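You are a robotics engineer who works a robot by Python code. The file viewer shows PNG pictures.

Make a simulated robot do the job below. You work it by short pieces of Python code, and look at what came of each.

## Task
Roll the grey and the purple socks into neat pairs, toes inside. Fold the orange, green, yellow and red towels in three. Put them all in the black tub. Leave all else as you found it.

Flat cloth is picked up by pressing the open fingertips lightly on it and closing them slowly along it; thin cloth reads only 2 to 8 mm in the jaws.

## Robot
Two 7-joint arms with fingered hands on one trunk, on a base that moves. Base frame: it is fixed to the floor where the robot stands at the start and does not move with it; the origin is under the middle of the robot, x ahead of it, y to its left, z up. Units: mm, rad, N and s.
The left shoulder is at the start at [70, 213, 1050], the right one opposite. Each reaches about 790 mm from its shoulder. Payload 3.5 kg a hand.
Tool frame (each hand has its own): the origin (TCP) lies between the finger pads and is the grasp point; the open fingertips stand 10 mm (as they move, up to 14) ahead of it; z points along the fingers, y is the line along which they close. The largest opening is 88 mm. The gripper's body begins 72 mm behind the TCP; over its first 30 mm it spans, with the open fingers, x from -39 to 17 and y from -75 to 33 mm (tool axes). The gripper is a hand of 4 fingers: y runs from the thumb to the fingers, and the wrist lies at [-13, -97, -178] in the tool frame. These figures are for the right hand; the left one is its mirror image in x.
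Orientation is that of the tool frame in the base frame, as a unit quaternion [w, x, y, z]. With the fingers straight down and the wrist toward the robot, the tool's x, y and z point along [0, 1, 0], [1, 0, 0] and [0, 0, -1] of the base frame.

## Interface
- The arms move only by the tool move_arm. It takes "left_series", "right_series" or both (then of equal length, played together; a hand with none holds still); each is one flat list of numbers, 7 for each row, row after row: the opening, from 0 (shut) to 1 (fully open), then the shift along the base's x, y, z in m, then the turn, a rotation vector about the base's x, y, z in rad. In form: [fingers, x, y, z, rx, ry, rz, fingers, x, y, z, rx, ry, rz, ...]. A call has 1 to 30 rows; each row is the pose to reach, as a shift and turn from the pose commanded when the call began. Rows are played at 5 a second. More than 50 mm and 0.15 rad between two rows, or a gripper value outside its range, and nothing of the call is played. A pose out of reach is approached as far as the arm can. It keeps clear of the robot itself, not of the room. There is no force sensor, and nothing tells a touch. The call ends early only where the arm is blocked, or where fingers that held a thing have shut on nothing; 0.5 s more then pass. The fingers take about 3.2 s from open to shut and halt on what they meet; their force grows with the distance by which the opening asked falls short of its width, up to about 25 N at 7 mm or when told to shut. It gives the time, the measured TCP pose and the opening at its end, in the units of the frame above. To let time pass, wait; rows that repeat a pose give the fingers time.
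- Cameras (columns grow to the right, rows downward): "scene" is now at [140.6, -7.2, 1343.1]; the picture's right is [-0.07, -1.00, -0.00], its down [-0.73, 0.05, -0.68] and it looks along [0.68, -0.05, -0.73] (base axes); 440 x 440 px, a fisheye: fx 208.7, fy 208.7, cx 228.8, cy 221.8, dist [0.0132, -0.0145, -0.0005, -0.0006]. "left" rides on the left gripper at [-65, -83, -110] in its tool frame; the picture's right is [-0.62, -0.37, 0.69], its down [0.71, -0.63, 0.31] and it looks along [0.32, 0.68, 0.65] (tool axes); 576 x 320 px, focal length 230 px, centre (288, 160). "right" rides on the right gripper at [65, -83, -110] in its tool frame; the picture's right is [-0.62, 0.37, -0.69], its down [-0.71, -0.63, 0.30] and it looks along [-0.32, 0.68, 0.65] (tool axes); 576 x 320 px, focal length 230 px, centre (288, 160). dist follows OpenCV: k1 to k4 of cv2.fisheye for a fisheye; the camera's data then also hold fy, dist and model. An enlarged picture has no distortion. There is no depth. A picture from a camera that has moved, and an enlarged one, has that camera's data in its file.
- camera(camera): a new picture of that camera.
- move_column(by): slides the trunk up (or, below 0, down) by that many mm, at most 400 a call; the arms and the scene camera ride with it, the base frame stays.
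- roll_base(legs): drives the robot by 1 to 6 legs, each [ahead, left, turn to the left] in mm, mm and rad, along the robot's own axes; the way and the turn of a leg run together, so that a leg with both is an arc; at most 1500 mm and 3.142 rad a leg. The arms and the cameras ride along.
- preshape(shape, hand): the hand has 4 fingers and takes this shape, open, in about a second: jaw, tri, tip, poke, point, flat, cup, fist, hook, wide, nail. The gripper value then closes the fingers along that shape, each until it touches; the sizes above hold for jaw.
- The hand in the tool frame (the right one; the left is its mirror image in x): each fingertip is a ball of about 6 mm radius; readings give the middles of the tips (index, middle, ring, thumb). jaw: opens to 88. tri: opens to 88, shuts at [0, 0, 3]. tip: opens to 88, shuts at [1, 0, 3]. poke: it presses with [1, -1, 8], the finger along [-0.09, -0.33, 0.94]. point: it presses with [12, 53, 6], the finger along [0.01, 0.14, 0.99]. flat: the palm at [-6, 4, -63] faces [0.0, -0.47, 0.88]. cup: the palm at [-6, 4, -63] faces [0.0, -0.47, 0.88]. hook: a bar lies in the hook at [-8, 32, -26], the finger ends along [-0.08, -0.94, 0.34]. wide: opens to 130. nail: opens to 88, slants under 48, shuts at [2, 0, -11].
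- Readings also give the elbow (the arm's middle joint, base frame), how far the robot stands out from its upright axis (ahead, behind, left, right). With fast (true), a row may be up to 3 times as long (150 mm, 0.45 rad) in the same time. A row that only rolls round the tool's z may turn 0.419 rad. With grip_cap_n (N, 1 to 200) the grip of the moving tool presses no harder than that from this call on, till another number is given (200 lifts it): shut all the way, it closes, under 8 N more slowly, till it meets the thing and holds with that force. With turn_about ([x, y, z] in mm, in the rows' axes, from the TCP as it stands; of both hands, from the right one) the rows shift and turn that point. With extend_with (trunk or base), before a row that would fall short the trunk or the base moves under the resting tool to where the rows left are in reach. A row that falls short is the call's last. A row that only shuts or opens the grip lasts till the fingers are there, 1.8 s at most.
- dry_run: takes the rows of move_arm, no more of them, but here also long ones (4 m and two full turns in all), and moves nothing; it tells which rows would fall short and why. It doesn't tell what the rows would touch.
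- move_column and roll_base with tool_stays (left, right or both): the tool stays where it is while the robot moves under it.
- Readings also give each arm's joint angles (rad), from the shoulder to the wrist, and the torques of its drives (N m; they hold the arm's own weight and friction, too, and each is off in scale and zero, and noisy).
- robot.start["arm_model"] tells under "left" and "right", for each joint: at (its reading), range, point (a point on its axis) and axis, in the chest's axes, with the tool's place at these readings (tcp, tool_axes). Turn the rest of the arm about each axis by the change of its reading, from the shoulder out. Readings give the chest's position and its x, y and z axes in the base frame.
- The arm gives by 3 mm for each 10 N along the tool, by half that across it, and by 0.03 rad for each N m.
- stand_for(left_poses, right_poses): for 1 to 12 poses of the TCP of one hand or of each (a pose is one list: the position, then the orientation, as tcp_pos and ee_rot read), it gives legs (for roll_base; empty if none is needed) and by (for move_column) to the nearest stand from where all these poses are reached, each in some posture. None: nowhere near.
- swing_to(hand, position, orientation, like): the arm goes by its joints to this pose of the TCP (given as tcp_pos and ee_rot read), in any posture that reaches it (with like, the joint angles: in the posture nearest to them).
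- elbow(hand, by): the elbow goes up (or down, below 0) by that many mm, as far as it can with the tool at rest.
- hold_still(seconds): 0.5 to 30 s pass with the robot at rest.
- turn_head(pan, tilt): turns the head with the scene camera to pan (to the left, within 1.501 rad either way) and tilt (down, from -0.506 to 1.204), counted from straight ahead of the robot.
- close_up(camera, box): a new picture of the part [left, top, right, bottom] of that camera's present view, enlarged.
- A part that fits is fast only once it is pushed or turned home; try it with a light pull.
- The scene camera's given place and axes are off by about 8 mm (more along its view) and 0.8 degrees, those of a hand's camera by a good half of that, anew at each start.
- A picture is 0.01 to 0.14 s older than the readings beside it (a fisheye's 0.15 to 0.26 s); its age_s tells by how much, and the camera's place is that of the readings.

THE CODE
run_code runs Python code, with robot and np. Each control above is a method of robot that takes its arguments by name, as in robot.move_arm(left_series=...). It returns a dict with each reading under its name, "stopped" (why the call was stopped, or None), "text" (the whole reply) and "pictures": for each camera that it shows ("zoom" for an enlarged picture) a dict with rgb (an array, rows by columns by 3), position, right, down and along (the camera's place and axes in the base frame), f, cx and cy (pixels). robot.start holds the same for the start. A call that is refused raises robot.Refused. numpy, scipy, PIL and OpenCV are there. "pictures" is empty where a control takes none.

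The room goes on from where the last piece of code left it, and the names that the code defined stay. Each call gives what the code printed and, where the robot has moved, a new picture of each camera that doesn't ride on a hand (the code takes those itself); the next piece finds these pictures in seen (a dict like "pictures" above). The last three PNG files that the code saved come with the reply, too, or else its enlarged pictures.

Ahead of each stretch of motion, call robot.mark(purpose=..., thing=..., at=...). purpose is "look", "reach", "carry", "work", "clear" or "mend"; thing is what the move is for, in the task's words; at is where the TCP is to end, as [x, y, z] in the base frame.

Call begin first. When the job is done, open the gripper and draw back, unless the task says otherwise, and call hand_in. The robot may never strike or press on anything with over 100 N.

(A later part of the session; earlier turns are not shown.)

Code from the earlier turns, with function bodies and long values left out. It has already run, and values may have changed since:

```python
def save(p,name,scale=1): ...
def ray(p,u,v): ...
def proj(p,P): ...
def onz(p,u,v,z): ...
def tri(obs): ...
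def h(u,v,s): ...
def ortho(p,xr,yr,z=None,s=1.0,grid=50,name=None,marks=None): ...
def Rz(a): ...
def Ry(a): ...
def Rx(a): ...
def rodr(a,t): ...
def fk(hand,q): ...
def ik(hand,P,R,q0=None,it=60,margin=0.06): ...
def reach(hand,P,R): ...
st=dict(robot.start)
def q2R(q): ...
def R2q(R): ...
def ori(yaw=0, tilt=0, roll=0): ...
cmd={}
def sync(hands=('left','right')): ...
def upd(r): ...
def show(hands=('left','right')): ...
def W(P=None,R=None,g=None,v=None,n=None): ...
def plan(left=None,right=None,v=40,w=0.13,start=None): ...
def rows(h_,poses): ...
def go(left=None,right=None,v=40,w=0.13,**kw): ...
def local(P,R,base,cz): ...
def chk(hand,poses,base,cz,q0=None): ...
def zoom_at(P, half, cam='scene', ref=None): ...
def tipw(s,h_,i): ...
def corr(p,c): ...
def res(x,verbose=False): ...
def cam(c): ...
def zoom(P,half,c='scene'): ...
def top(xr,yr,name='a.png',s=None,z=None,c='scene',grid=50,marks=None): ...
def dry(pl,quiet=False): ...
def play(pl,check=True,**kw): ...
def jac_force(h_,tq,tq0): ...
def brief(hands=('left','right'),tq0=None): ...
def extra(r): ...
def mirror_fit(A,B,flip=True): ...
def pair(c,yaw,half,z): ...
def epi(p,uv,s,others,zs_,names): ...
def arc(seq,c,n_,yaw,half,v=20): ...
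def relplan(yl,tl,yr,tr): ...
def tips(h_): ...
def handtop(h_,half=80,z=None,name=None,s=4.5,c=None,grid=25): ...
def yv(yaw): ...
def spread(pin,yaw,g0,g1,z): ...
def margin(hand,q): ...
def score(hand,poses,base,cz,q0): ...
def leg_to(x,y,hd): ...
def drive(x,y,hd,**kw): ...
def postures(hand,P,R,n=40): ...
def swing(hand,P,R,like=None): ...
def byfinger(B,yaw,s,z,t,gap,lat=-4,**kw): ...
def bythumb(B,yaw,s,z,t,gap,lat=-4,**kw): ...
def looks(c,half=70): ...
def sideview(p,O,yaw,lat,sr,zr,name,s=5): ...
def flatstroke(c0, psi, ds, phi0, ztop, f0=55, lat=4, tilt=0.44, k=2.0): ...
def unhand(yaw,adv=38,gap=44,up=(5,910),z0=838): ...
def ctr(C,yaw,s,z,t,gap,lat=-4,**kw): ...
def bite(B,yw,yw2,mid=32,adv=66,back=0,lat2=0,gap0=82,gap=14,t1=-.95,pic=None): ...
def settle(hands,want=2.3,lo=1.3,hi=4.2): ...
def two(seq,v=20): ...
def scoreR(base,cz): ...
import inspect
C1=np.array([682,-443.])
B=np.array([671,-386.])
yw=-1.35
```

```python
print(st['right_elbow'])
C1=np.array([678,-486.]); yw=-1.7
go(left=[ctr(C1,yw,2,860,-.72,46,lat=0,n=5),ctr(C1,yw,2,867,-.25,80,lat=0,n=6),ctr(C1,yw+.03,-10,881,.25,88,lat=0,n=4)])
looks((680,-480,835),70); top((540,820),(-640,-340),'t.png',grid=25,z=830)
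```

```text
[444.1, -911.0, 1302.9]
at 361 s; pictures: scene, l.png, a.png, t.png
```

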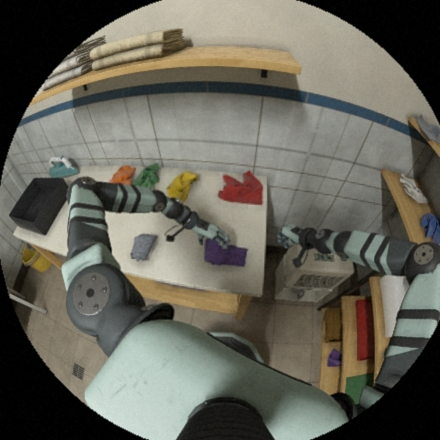

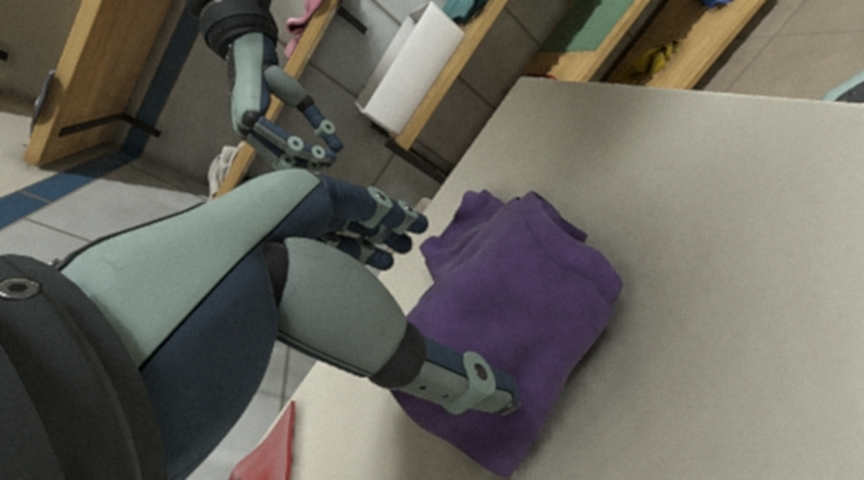

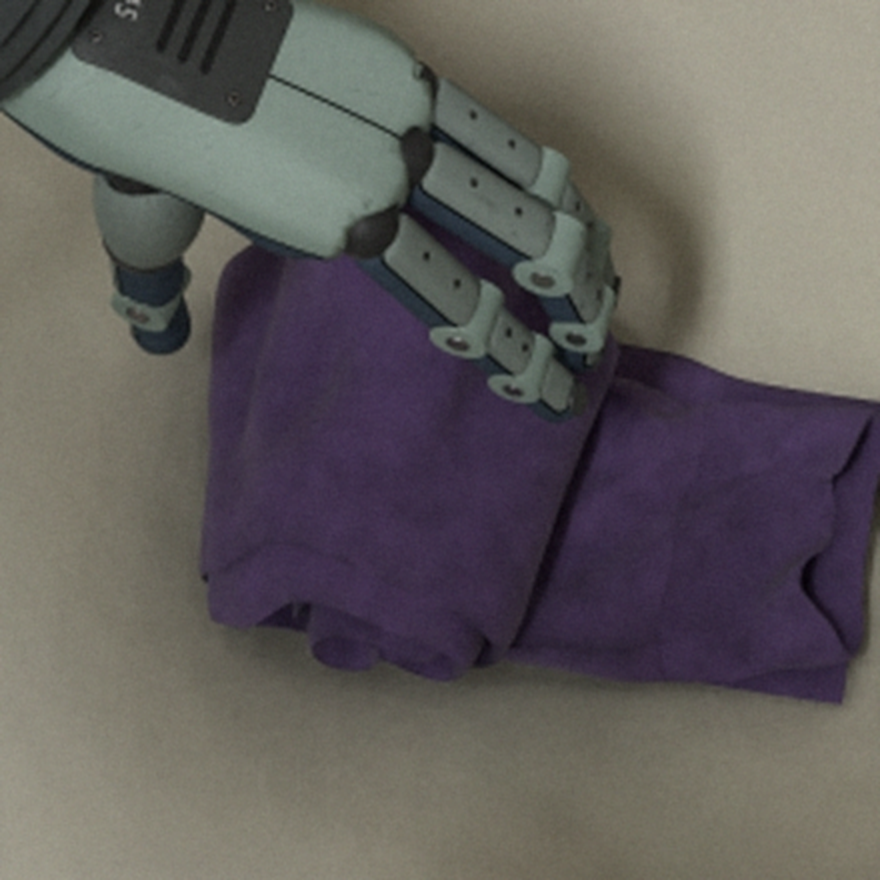

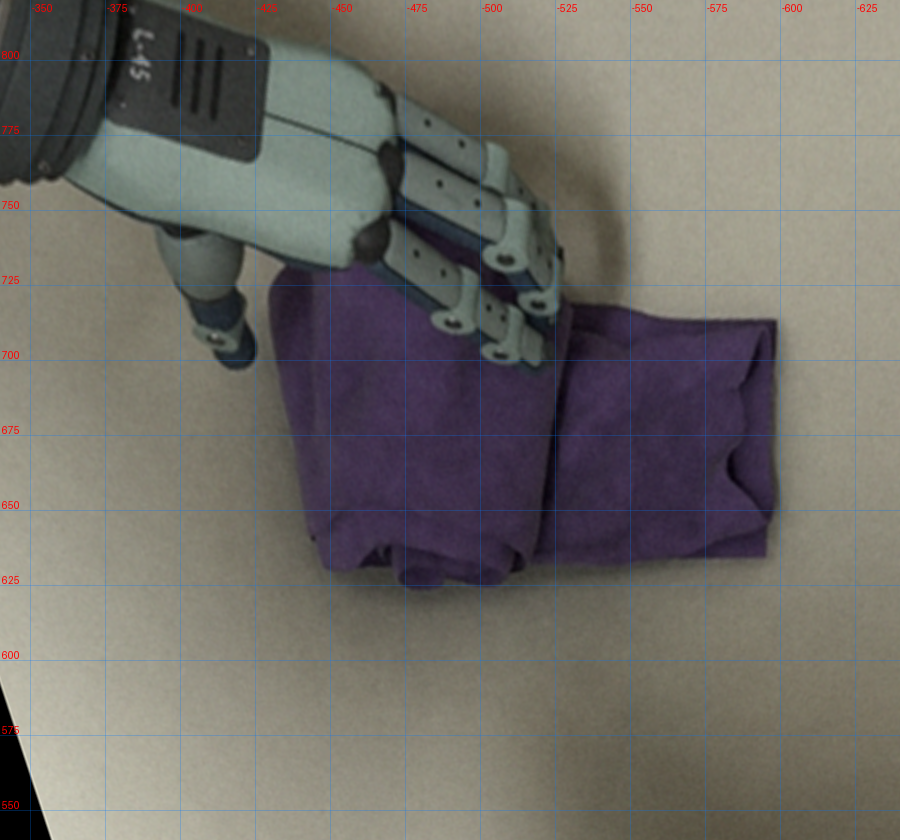

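```python
B=np.array([680,-438.]); yw=-1.55
go(left=[bythumb(B,yw,-12,850,.25,88,lat=-3,v=14),bythumb(B,yw,-10,829,.25,88,lat=-3,v=12),ctr(B,yw,43,840,.33,12,lat=-3,n=11)],grip_cap_n=8); brief(['left'])
save(zoom((680,-485,835),70),'b.png',2)
go(left=[W((677,-492,854),ori(-1.58,-.1),v=10),W((675,-514,861),ori(-1.64,-.56),v=10),W((673,-538,853),ori(-1.68,-1.0),v=10)]); brief(['left'])
save(zoom((680,-525,835),70),'c.png',2)
C1=np.array([673,-538.]); yw=-1.68
go(left=[ctr(C1,yw,2,860,-.72,46,lat=0,n=5),ctr(C1,yw,2,867,-.25,80,lat=0,n=6),ctr(C1,yw+.03,-10,881,.25,88,lat=0,n=4)])
top((560,820),(-680,-400),'t.png',grid=25,z=830)
```

```text
left cmd z 840.0 err [-0.6  0.1  0.3] w 14.7 tips z [4.  3.7 0.6 2.1] y [ 15.   15.2  14.2 -17. ] 
left cmd z 853.0 err [-0.4 -0.3 -0.3] w 10.3 tips z [4.3 3.9 0.4 3.5] y [ 13.2  11.3   6.6 -15. ]
at 372 s; pictures: scene, b.png, c.png, t.png
```

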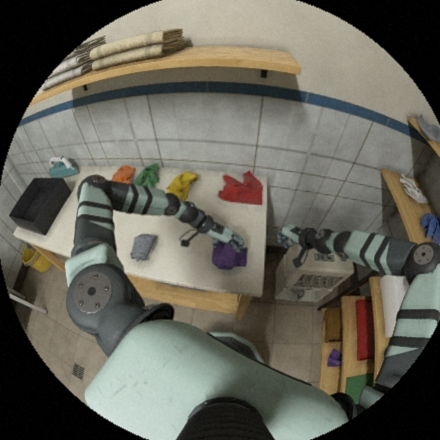

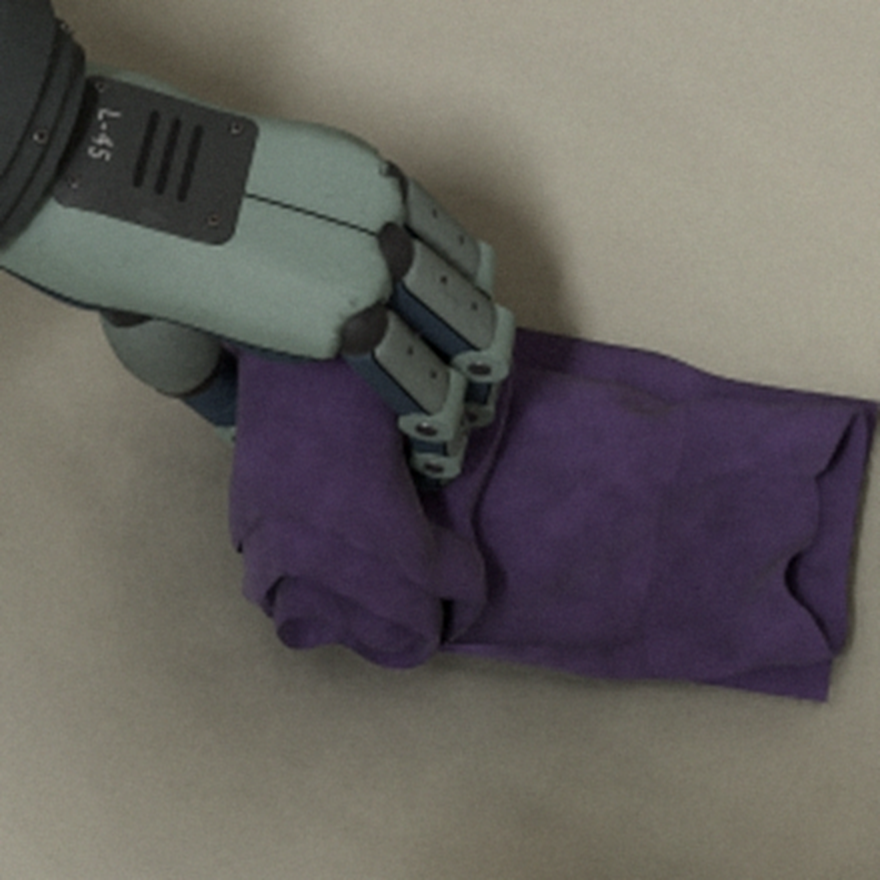

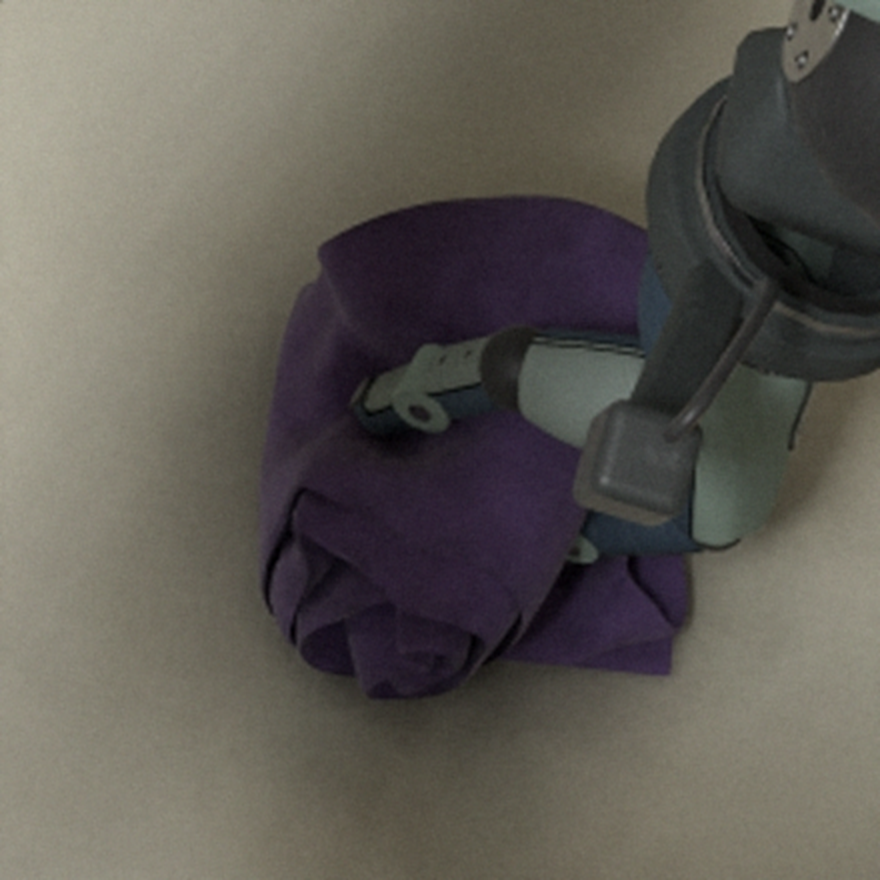

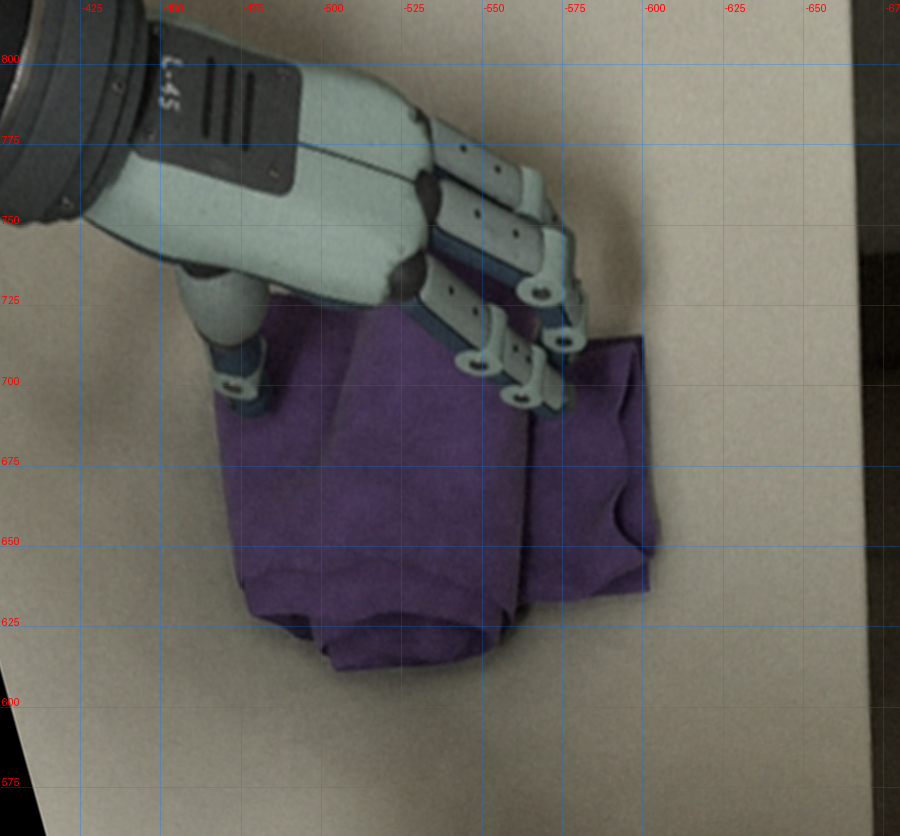

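```python
B=np.array([674,-470.]); yw=-1.6
go(left=[bythumb(B,yw,-12,850,.33,88,lat=-3,v=14),bythumb(B,yw,-10,829,.36,88,lat=-3,v=12),bythumb(B,yw,10,829,.25,88,lat=-3,v=10),ctr(B,yw,62,840,.3,14,lat=-3,n=11)],grip_cap_n=8); brief(['left'])
save(zoom((675,-535,835),70),'b.png',2)
go(left=[W((669,-543,854),ori(-1.6,-.1),v=10),W((669,-563,861),ori(-1.6,-.56),v=10),W((669,-584,853),ori(-1.6,-1.0),v=10)]); brief(['left'])
save(zoom((675,-575,835),70),'c.png',2)
save(cam('left'),'l.png',1.5)
```

```text
left cmd z 840.0 err [-0.2 -0.1 -0.1] w 29.7 tips z [2.5 3.4 0.9 1.4] y [ 19.7  22.5  20.2 -14.6] 
left cmd z 853.0 err [0.2 0.9 0.5] w 19.9 tips z [2.2 1.9 0.1 2. ] y [ 16.5  15.8  12.3 -10.8]
at 383 s; pictures: scene, b.png, c.png, l.png
```

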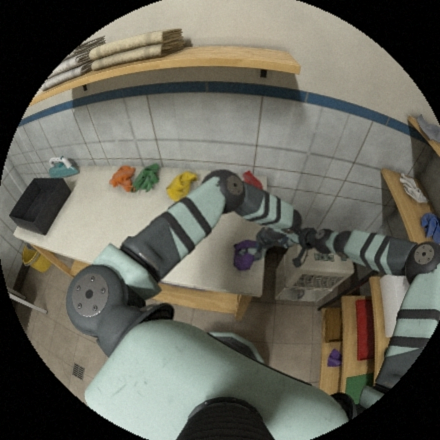

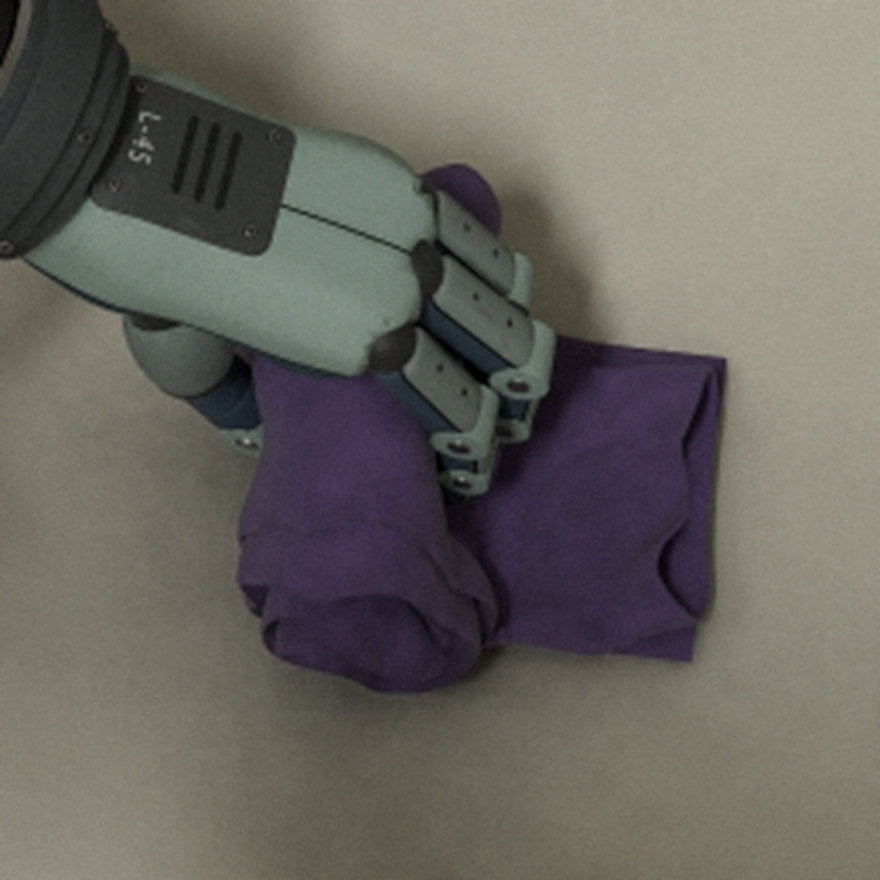

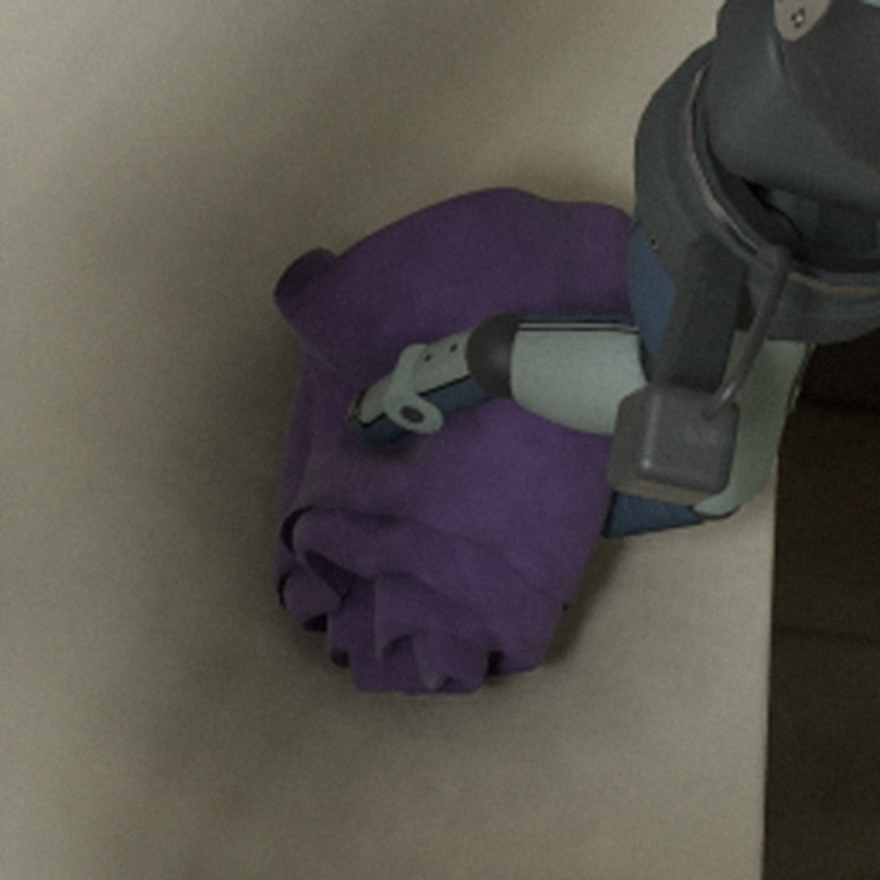

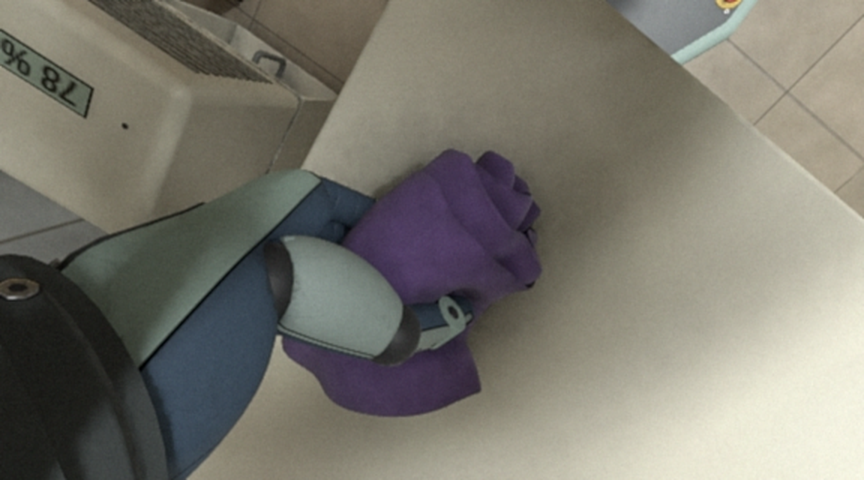

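```python
p=zoom((760,680,880),260); save(p,'a.png',2)
save(zoom((630,-188,840),60),'b.png',2)
pt=p
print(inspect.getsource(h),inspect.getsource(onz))
```

```text
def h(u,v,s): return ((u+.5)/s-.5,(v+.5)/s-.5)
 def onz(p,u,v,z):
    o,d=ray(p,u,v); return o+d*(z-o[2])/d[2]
at 383 s; pictures: a.png, b.png
```

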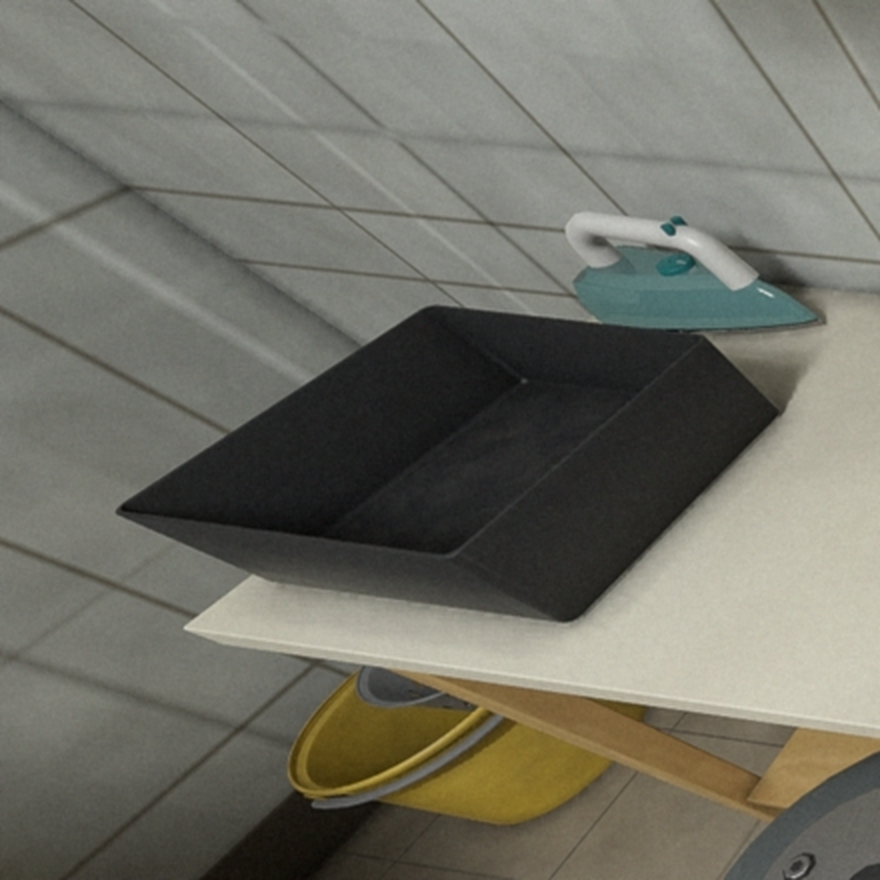

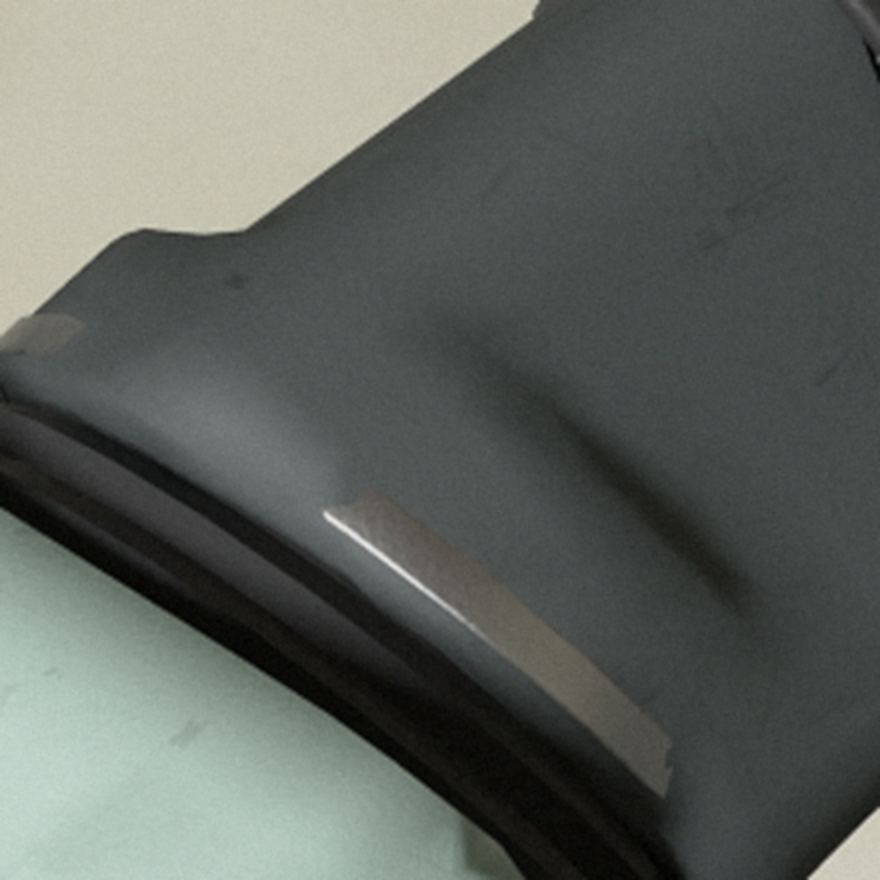

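```python
for nm,uv in dict(nr=(570,622),fr=(781,413),nl=(268,581),fl_in=(525,381),tab=(185,629)).items(): print(nm,onz(pt,*h(*uv,2),819).round())
for z in (930,945,960,975):
    print(z,[onz(pt,*h(*uv,2),z).round()[:2] for uv in [(450,555),(702,335),(118,512),(432,307)]])
```

```text
nr [576. 451. 819.]
fr [888. 452. 819.]
nl [567. 807. 819.]
fl_in [883. 816. 819.]
tab [503. 826. 819.]
930 [array([581., 461.]), array([899., 471.]), array([571., 815.]), array([888., 820.])]
945 [array([574., 435.]), array([885., 445.]), array([565., 781.]), array([874., 785.])]
960 [array([568., 409.]), array([870., 419.]), array([559., 746.]), array([860., 751.])]
975 [array([562., 384.]), array([856., 393.]), array([552., 712.]), array([846., 716.])]
at 383 s; pictures: none, as the robot has not moved
```

```python
b=st['robot x, y, heading']
def rel(a,l,z,b=None):
    b=st['robot x, y, heading'] if b is None else b
    return np.array([b[0],b[1],0])+Rz(b[2])@np.array([a,l,z],float)
for t in (-1,-.8,-.6):
  for yw in (-.8,-.5,-.2,0):
    print(t,yw,chk('left',[((669,-584,900),ori(-1.5,t)),(rel(450,200,960),ori(b[2]+yw,t)),(rel(450,230,1040),ori(b[2]+yw,t))],b,1260))
print('tub')
for bb in [(190,450,0),(220,500,0),(250,500,0),(190,450,.2)]:
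    print(bb,chk('left',[((690,730,1040),ori(0,-.8)),((690,730,900),ori(0,-.9)),((650,730,855),ori(0,-1)),((650,730,870),ori(0,-.3))],bb,1260,[1.9,.5,.3,2,-.3,-.5,-1]),
      chk('right',[((690,560,1040),ori(0,-.6)),((650,560,850),ori(0,-.6)),((650,560,870),ori(0,-.3))],bb,1260))
print('grey')
for bb in [(190,60,0),(190,0,0),(190,100,-.2),(190,-100,-.3)]:
    print(bb,chk('right',[((640,-188,900),ori(-.8,0)),((640,-188,870),ori(-1.57,0)),((640,-188,840),ori(-1.57,0.2)),((640,-200,850),ori(-1.57,-.6)),((640,-200,1000),ori(-.5,-.6))],bb,1260))
```

```text
-1 -0.8 [0.0, 0.002, 0.0]
-1 -0.5 [0.0, 0.0, 0.0]
-1 -0.2 [0.0, 0.001, 0.0]
-1 0 [0.0, 0.002, 0.0]
-0.8 -0.8 [0.001, 0.0, 0.002]
-0.8 -0.5 [0.001, 0.0, 0.0]
-0.8 -0.2 [0.001, 0.0, 0.0]
-0.8 0 [0.001, 0.001, 0.0]
-0.6 -0.8 [0.0, 0.0, 0.001]
-0.6 -0.5 [0.0, 0.001, 0.001]
-0.6 -0.2 [0.0, 0.0, 0.001]
-0.6 0 [0.0, 0.0, 0.0]
tub
(190, 450, 0) [0.001, 0.0, 0.0, 0.0] [0.064, 0.023, 0.0]
(220, 500, 0) [0.001, 0.0, 0.0, 0.0] [0.0, 0.001, 0.0]
(250, 500, 0) [0.001, 0.0, 0.0, 0.0] [0.0, 0.0, 0.0]
(190, 450, 0.2) [0.0, 0.0, 0.001, 0.0] [0.001, 0.001, 0.0]
grey
(190, 60, 0) [0.0, 0.001, 0.0, 0.0, 0.0]
(190, 0, 0) [0.0, 0.001, 0.0, 0.001, 0.0]
(190, 100, -0.2) [0.0, 0.002, 0.0, 0.0, 0.0]
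(190, -100, -0.3) [0.017, 0.22, 0.371, 0.001, 0.0]
at 383 s; pictures: none, as the robot has not moved
```

```python
robot.mark(purpose='carry',thing='purple sock roll to the black tub',at=[650,730,855])
b=st['robot x, y, heading']
go(left=[W((669,-578,890),ori(-1.55,-1.0),v=14),W((680,-540,960),ori(-1.15,-.98),v=25),W(rel(455,280,1035),ori(b[2]-.25,-.95),v=30)]); brief(['left'])
print(cmd['left'][0],st['left_elbow'],st['left_joint angles'])
save(zoom(cmd['left'][0]-[0,0,20],80),'a.png',2); save(cam('left'),'l.png',1.5); save(cam('right'),'r.png',1.5)
```

```text
left cmd z 1035.0 err [0.4 1.7 1.1] w 19.8 tips z [3.  1.9 0.1 0.4] y [16.  15.8 12.3 -9.9] 
[ 716.10862015 -480.7163612  1035.        ] [607.1, -401.9, 1373.0] [2.072, 0.396, 0.611, 1.333, 1.21, -0.756, -1.082]
at 387 s; pictures: scene, a.png, l.png, r.png
```

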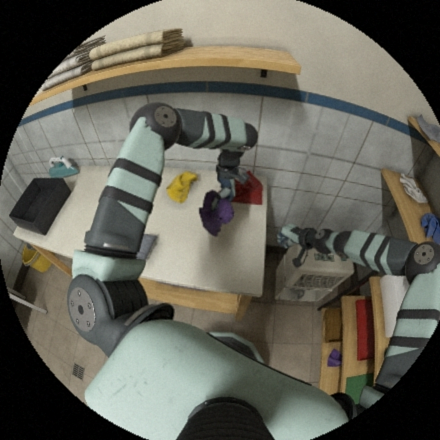

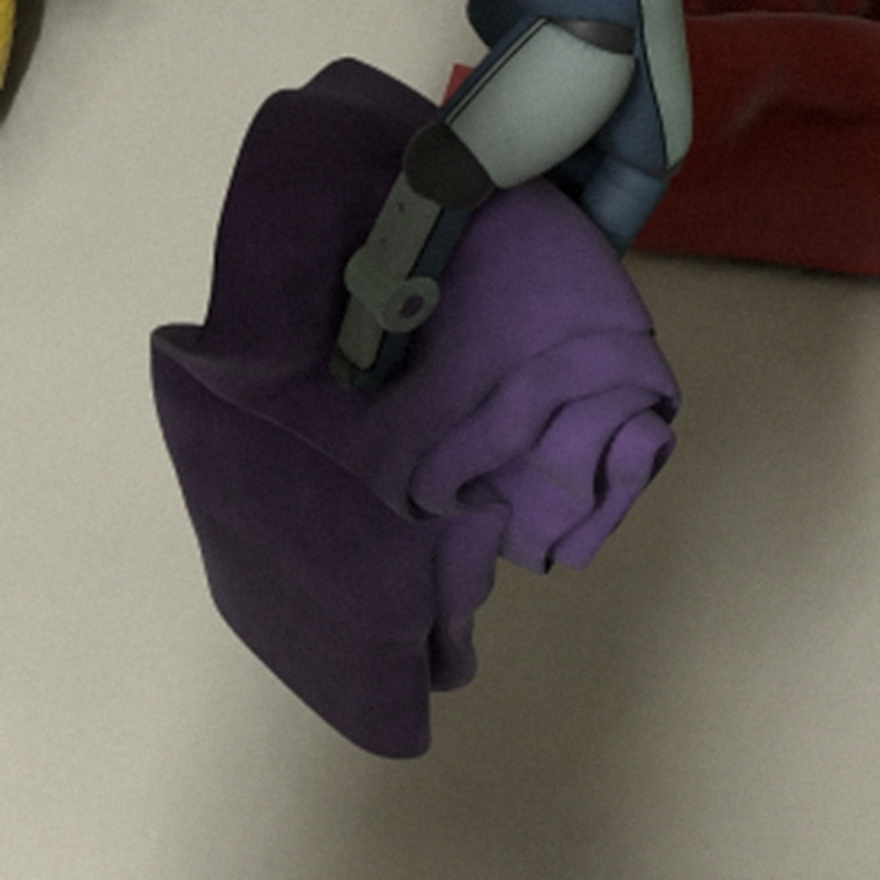

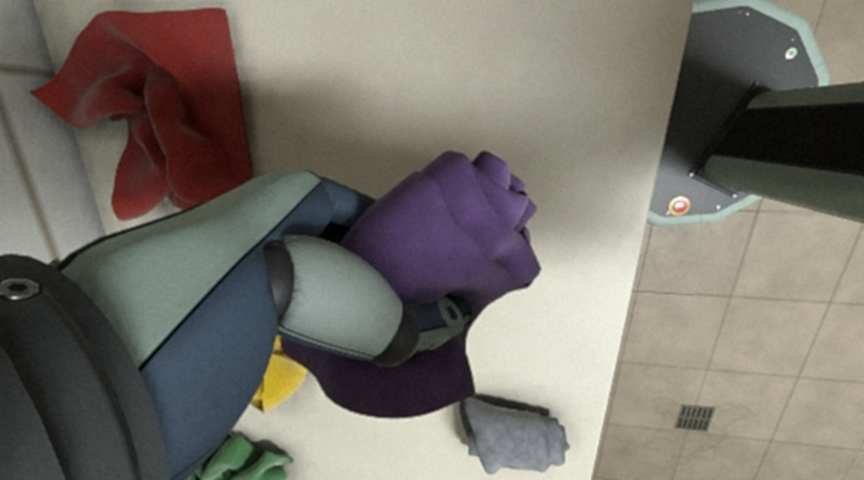

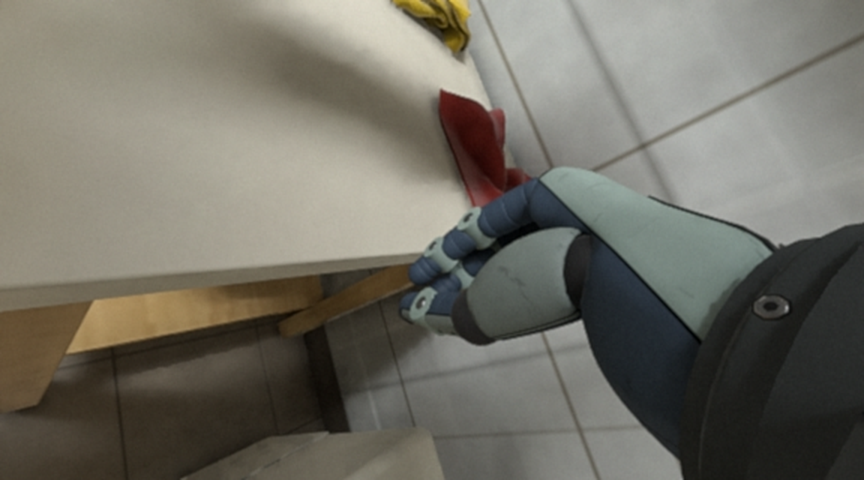

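```python
drive(190,30,0)
r=upd(robot.turn_head(pan=0,tilt=0.95))
print(cmd['left'][0],cmd['right'][0],st['left_grip_width'])
save(zoom((630,-188,840),60),'a.png',2); top((530,760),(-300,-70),'t.png',grid=25,z=835)
```

```text
base [192.9, 34.8, 0.002]
[ 645.5  315.  1036.4] [720.4  85.8 919.6] 19.6
at 395 s; pictures: scene, a.png, t.png
```

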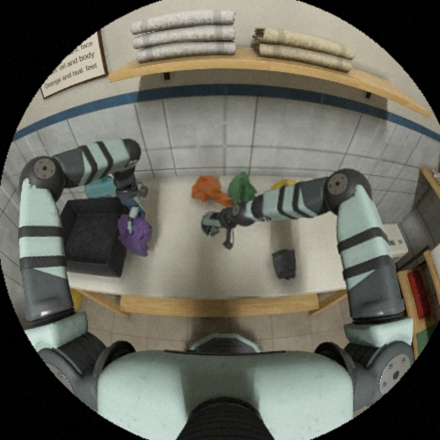

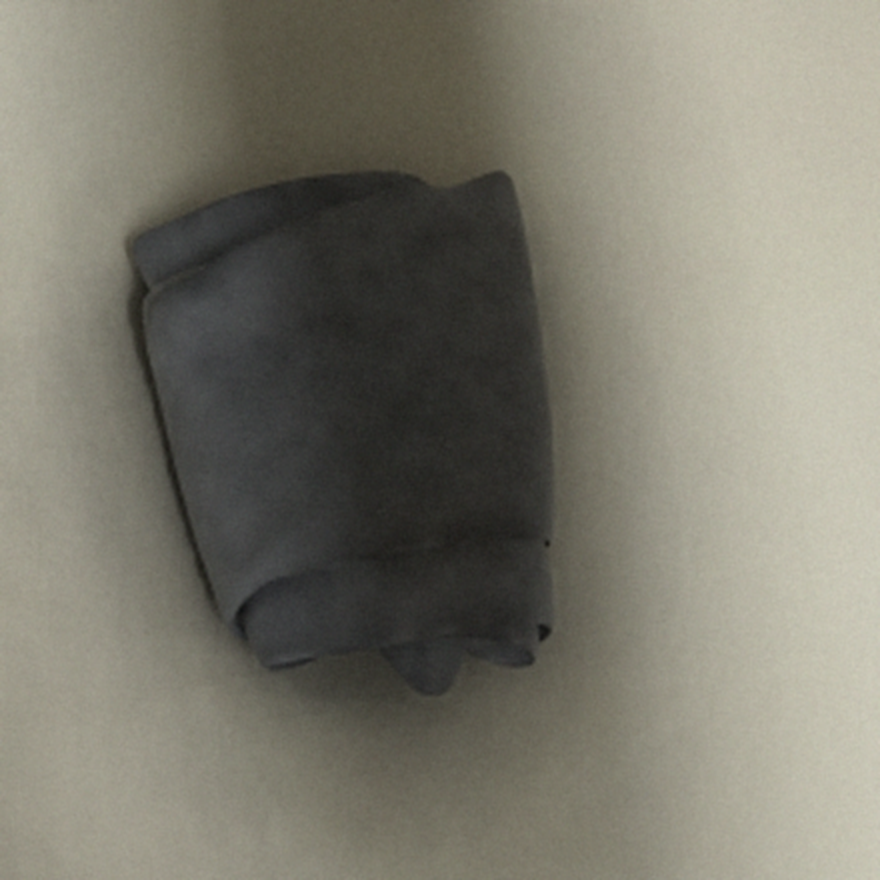

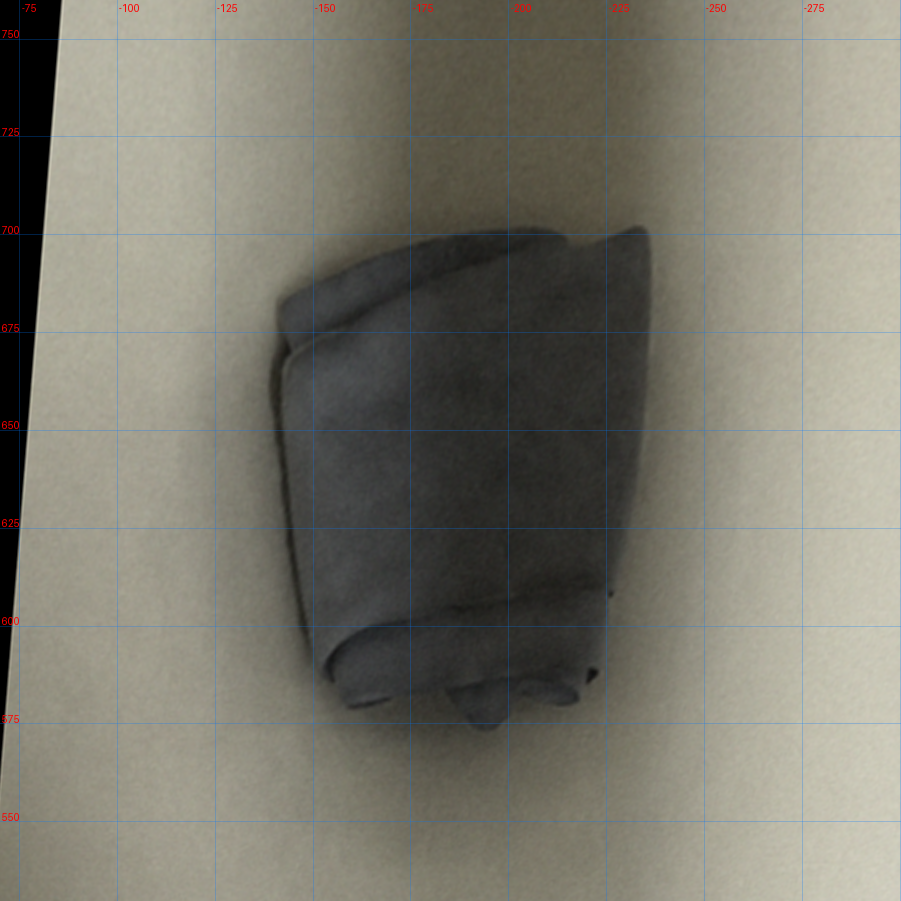

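```python
import linecache
ks=[k for k in linecache.cache if not str(k).startswith('/')]
print(len(ks),ks[-5:])
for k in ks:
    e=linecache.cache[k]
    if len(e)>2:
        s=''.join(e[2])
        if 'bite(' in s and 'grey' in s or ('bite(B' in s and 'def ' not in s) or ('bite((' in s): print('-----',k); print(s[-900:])
```

```text
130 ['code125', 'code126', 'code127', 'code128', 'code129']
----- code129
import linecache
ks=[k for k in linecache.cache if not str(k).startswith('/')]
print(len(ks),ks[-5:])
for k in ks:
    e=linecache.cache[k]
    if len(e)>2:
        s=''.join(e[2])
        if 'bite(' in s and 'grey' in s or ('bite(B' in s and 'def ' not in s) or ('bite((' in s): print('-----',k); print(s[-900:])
at 395 s; pictures: none, as the robot has not moved
```

```python
robot.mark(purpose='reach',thing='grey sock roll',at=[644,-187,840])
go(right=[W((650,-170,925),ori(-1.45,-.05),.95,v=30),W((644,-186,880),ori(-1.56,-.1),1.0,v=25),W((644,-187,839),ori(-1.56,-.12),1.0,v=14)],w=.148,grip_cap_n=8); brief(['right'])
save(zoom((635,-188,845),70),'a.png',2); save(cam('right'),'r.png',1.5)
```

```text
right cmd z 839.0 err [-0.6  0.2  0.7] w 86.2 tips z [2.  3.4 0.7 0.9] y [ 49.7  50.6  51.9 -50.4]
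at 401 s; pictures: scene, a.png, r.png
```

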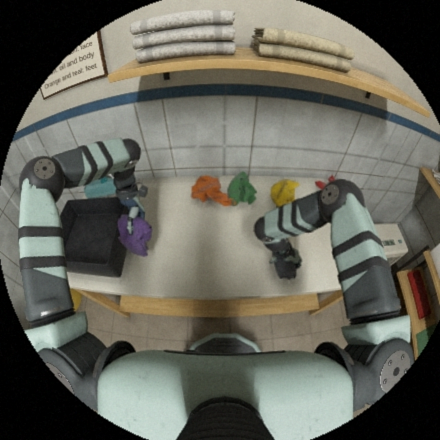

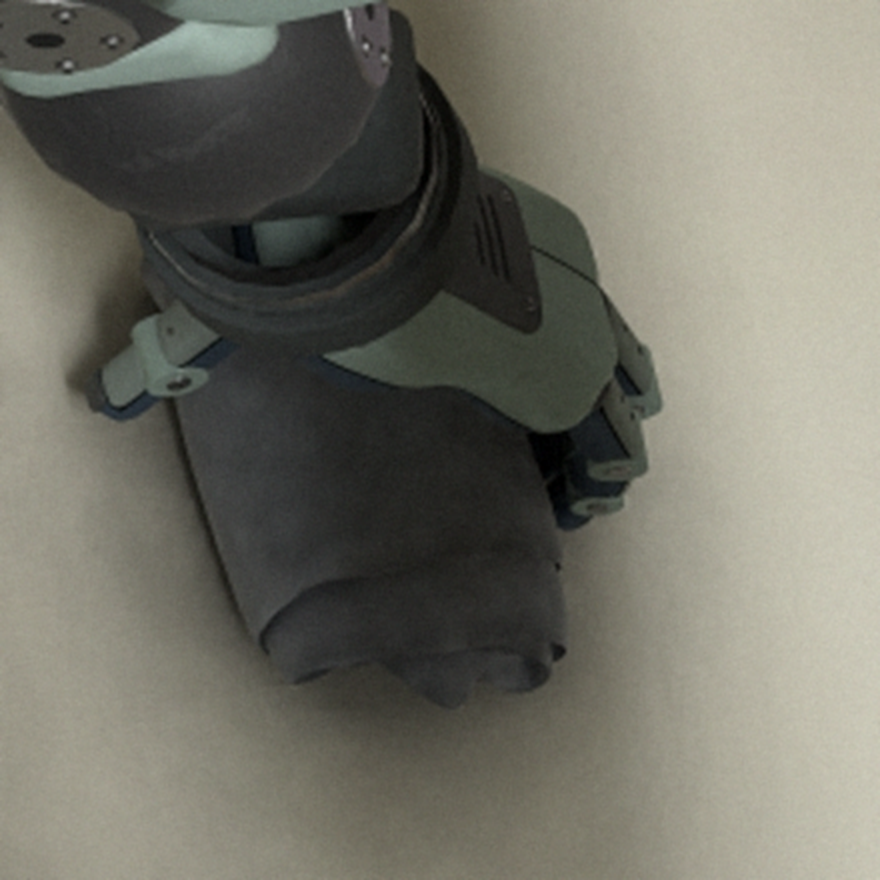

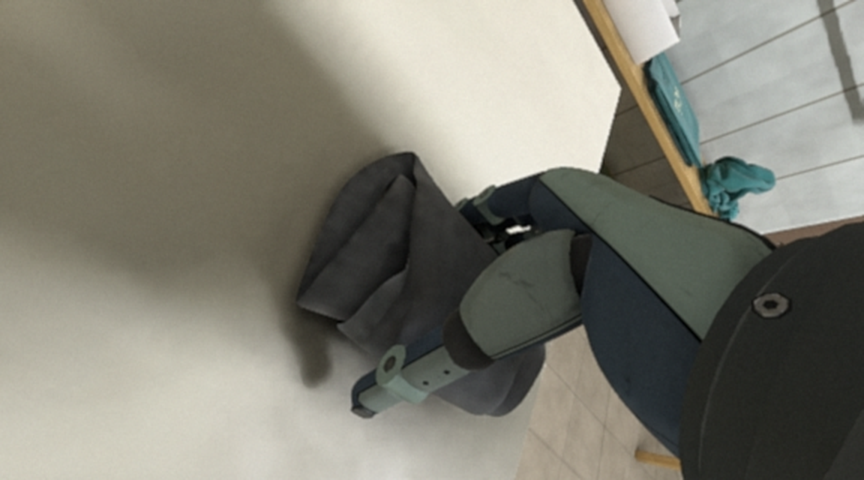

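```python
go(right=[W((644,-187,836),ori(-1.56,0.02),.9,n=2),W((644,-189,838),ori(-1.56,-.05),.14,n=11)],grip_cap_n=8); brief(['right'])
save(zoom((635,-188,845),70),'b.png',2)
robot.mark(purpose='carry',thing='grey and purple sock rolls to the black tub',at=[650,560,850])
go(right=[W((644,-200,858),ori(-1.56,-.35),v=12),W((644,-205,900),ori(-1.45,-.55),v=20)]); brief(['right'])
save(zoom((635,-200,880),70),'a.png',2); save(cam('right'),'r.png',1.5)
```

```text
right cmd z 838.0 err [-0.4  1.1  0.7] w 18.3 tips z [2.9 3.  0.9 2.5] y [ 14.7  13.7  11.1 -17.7] 
right cmd z 900.0 err [-0.5  0.8  0.4] w 15.1 tips z [4.3 3.3 0.9 2.6] y [ 13.3  13.2  11.1 -17.4]
at 411 s; pictures: scene, b.png, a.png, r.png
```

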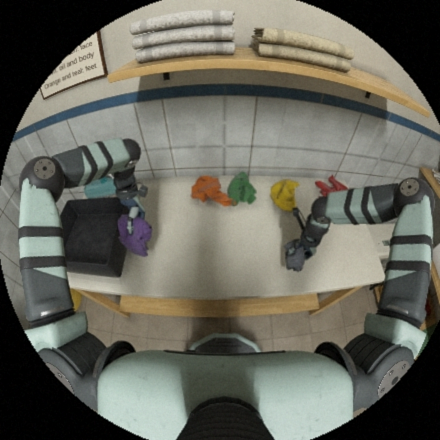

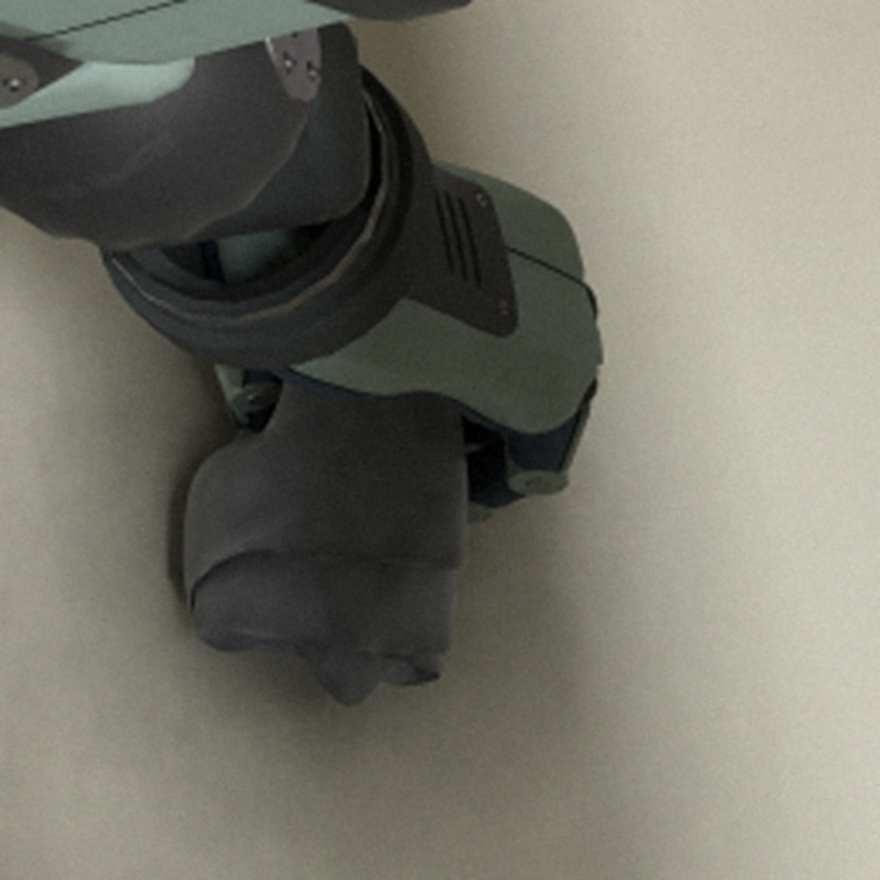

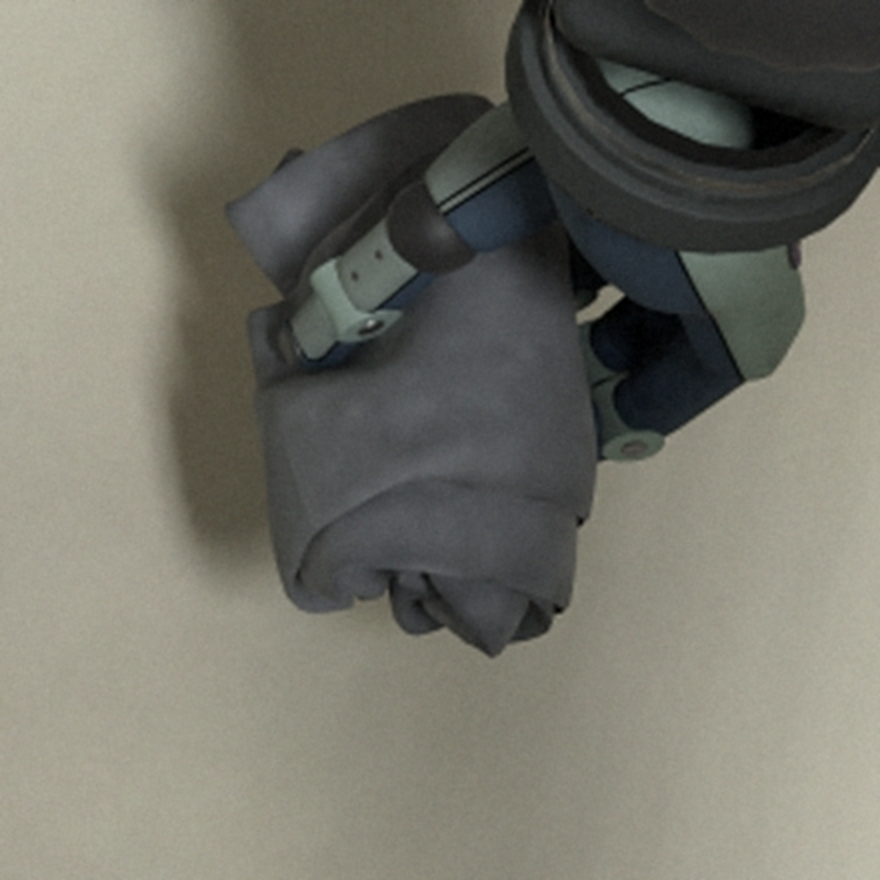

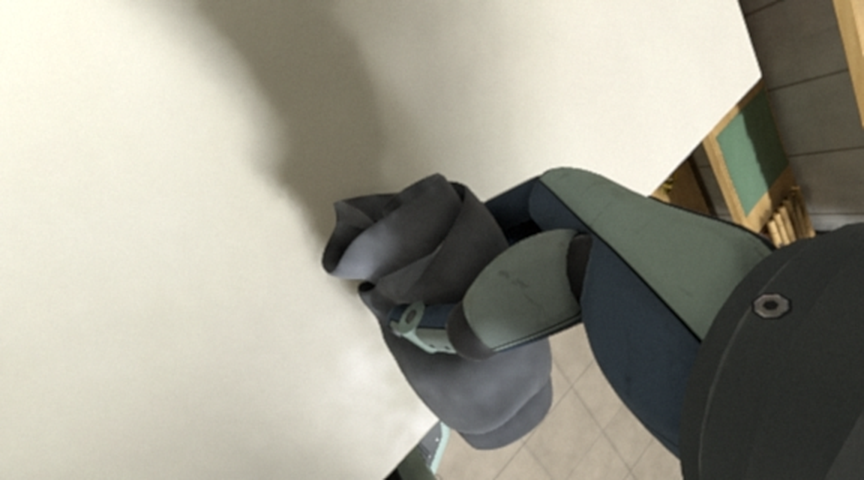

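```python
go(right=[W((655,-150,990),ori(-.7,-.55),v=30),W((655,-20,1030),ori(0,-.55),v=30)],w=.14); brief(['right'])
for uv in [(270,878),(335,825),(480,820)]: print(onz(pt,*h(*uv,2),0).round())
p=cam('scene'); save(p,'s.png',2)
print(st['stands out'],st['left_elbow'])
```

```text
right cmd z 1030.0 err [-0.4  0.5  0.1] w 13.7 tips z [4.3 2.9 1.2 3.2] y [ 13.3  12.3   9.6 -15.2] 
[ 308. 1700.    0.]
[ 407. 1682.    0.]
[ 459. 1425.    0.]
[600.0, 260.0, 390.0, 280.0] [515.0, 347.2, 1373.0]
at 415 s; pictures: scene, s.png
```

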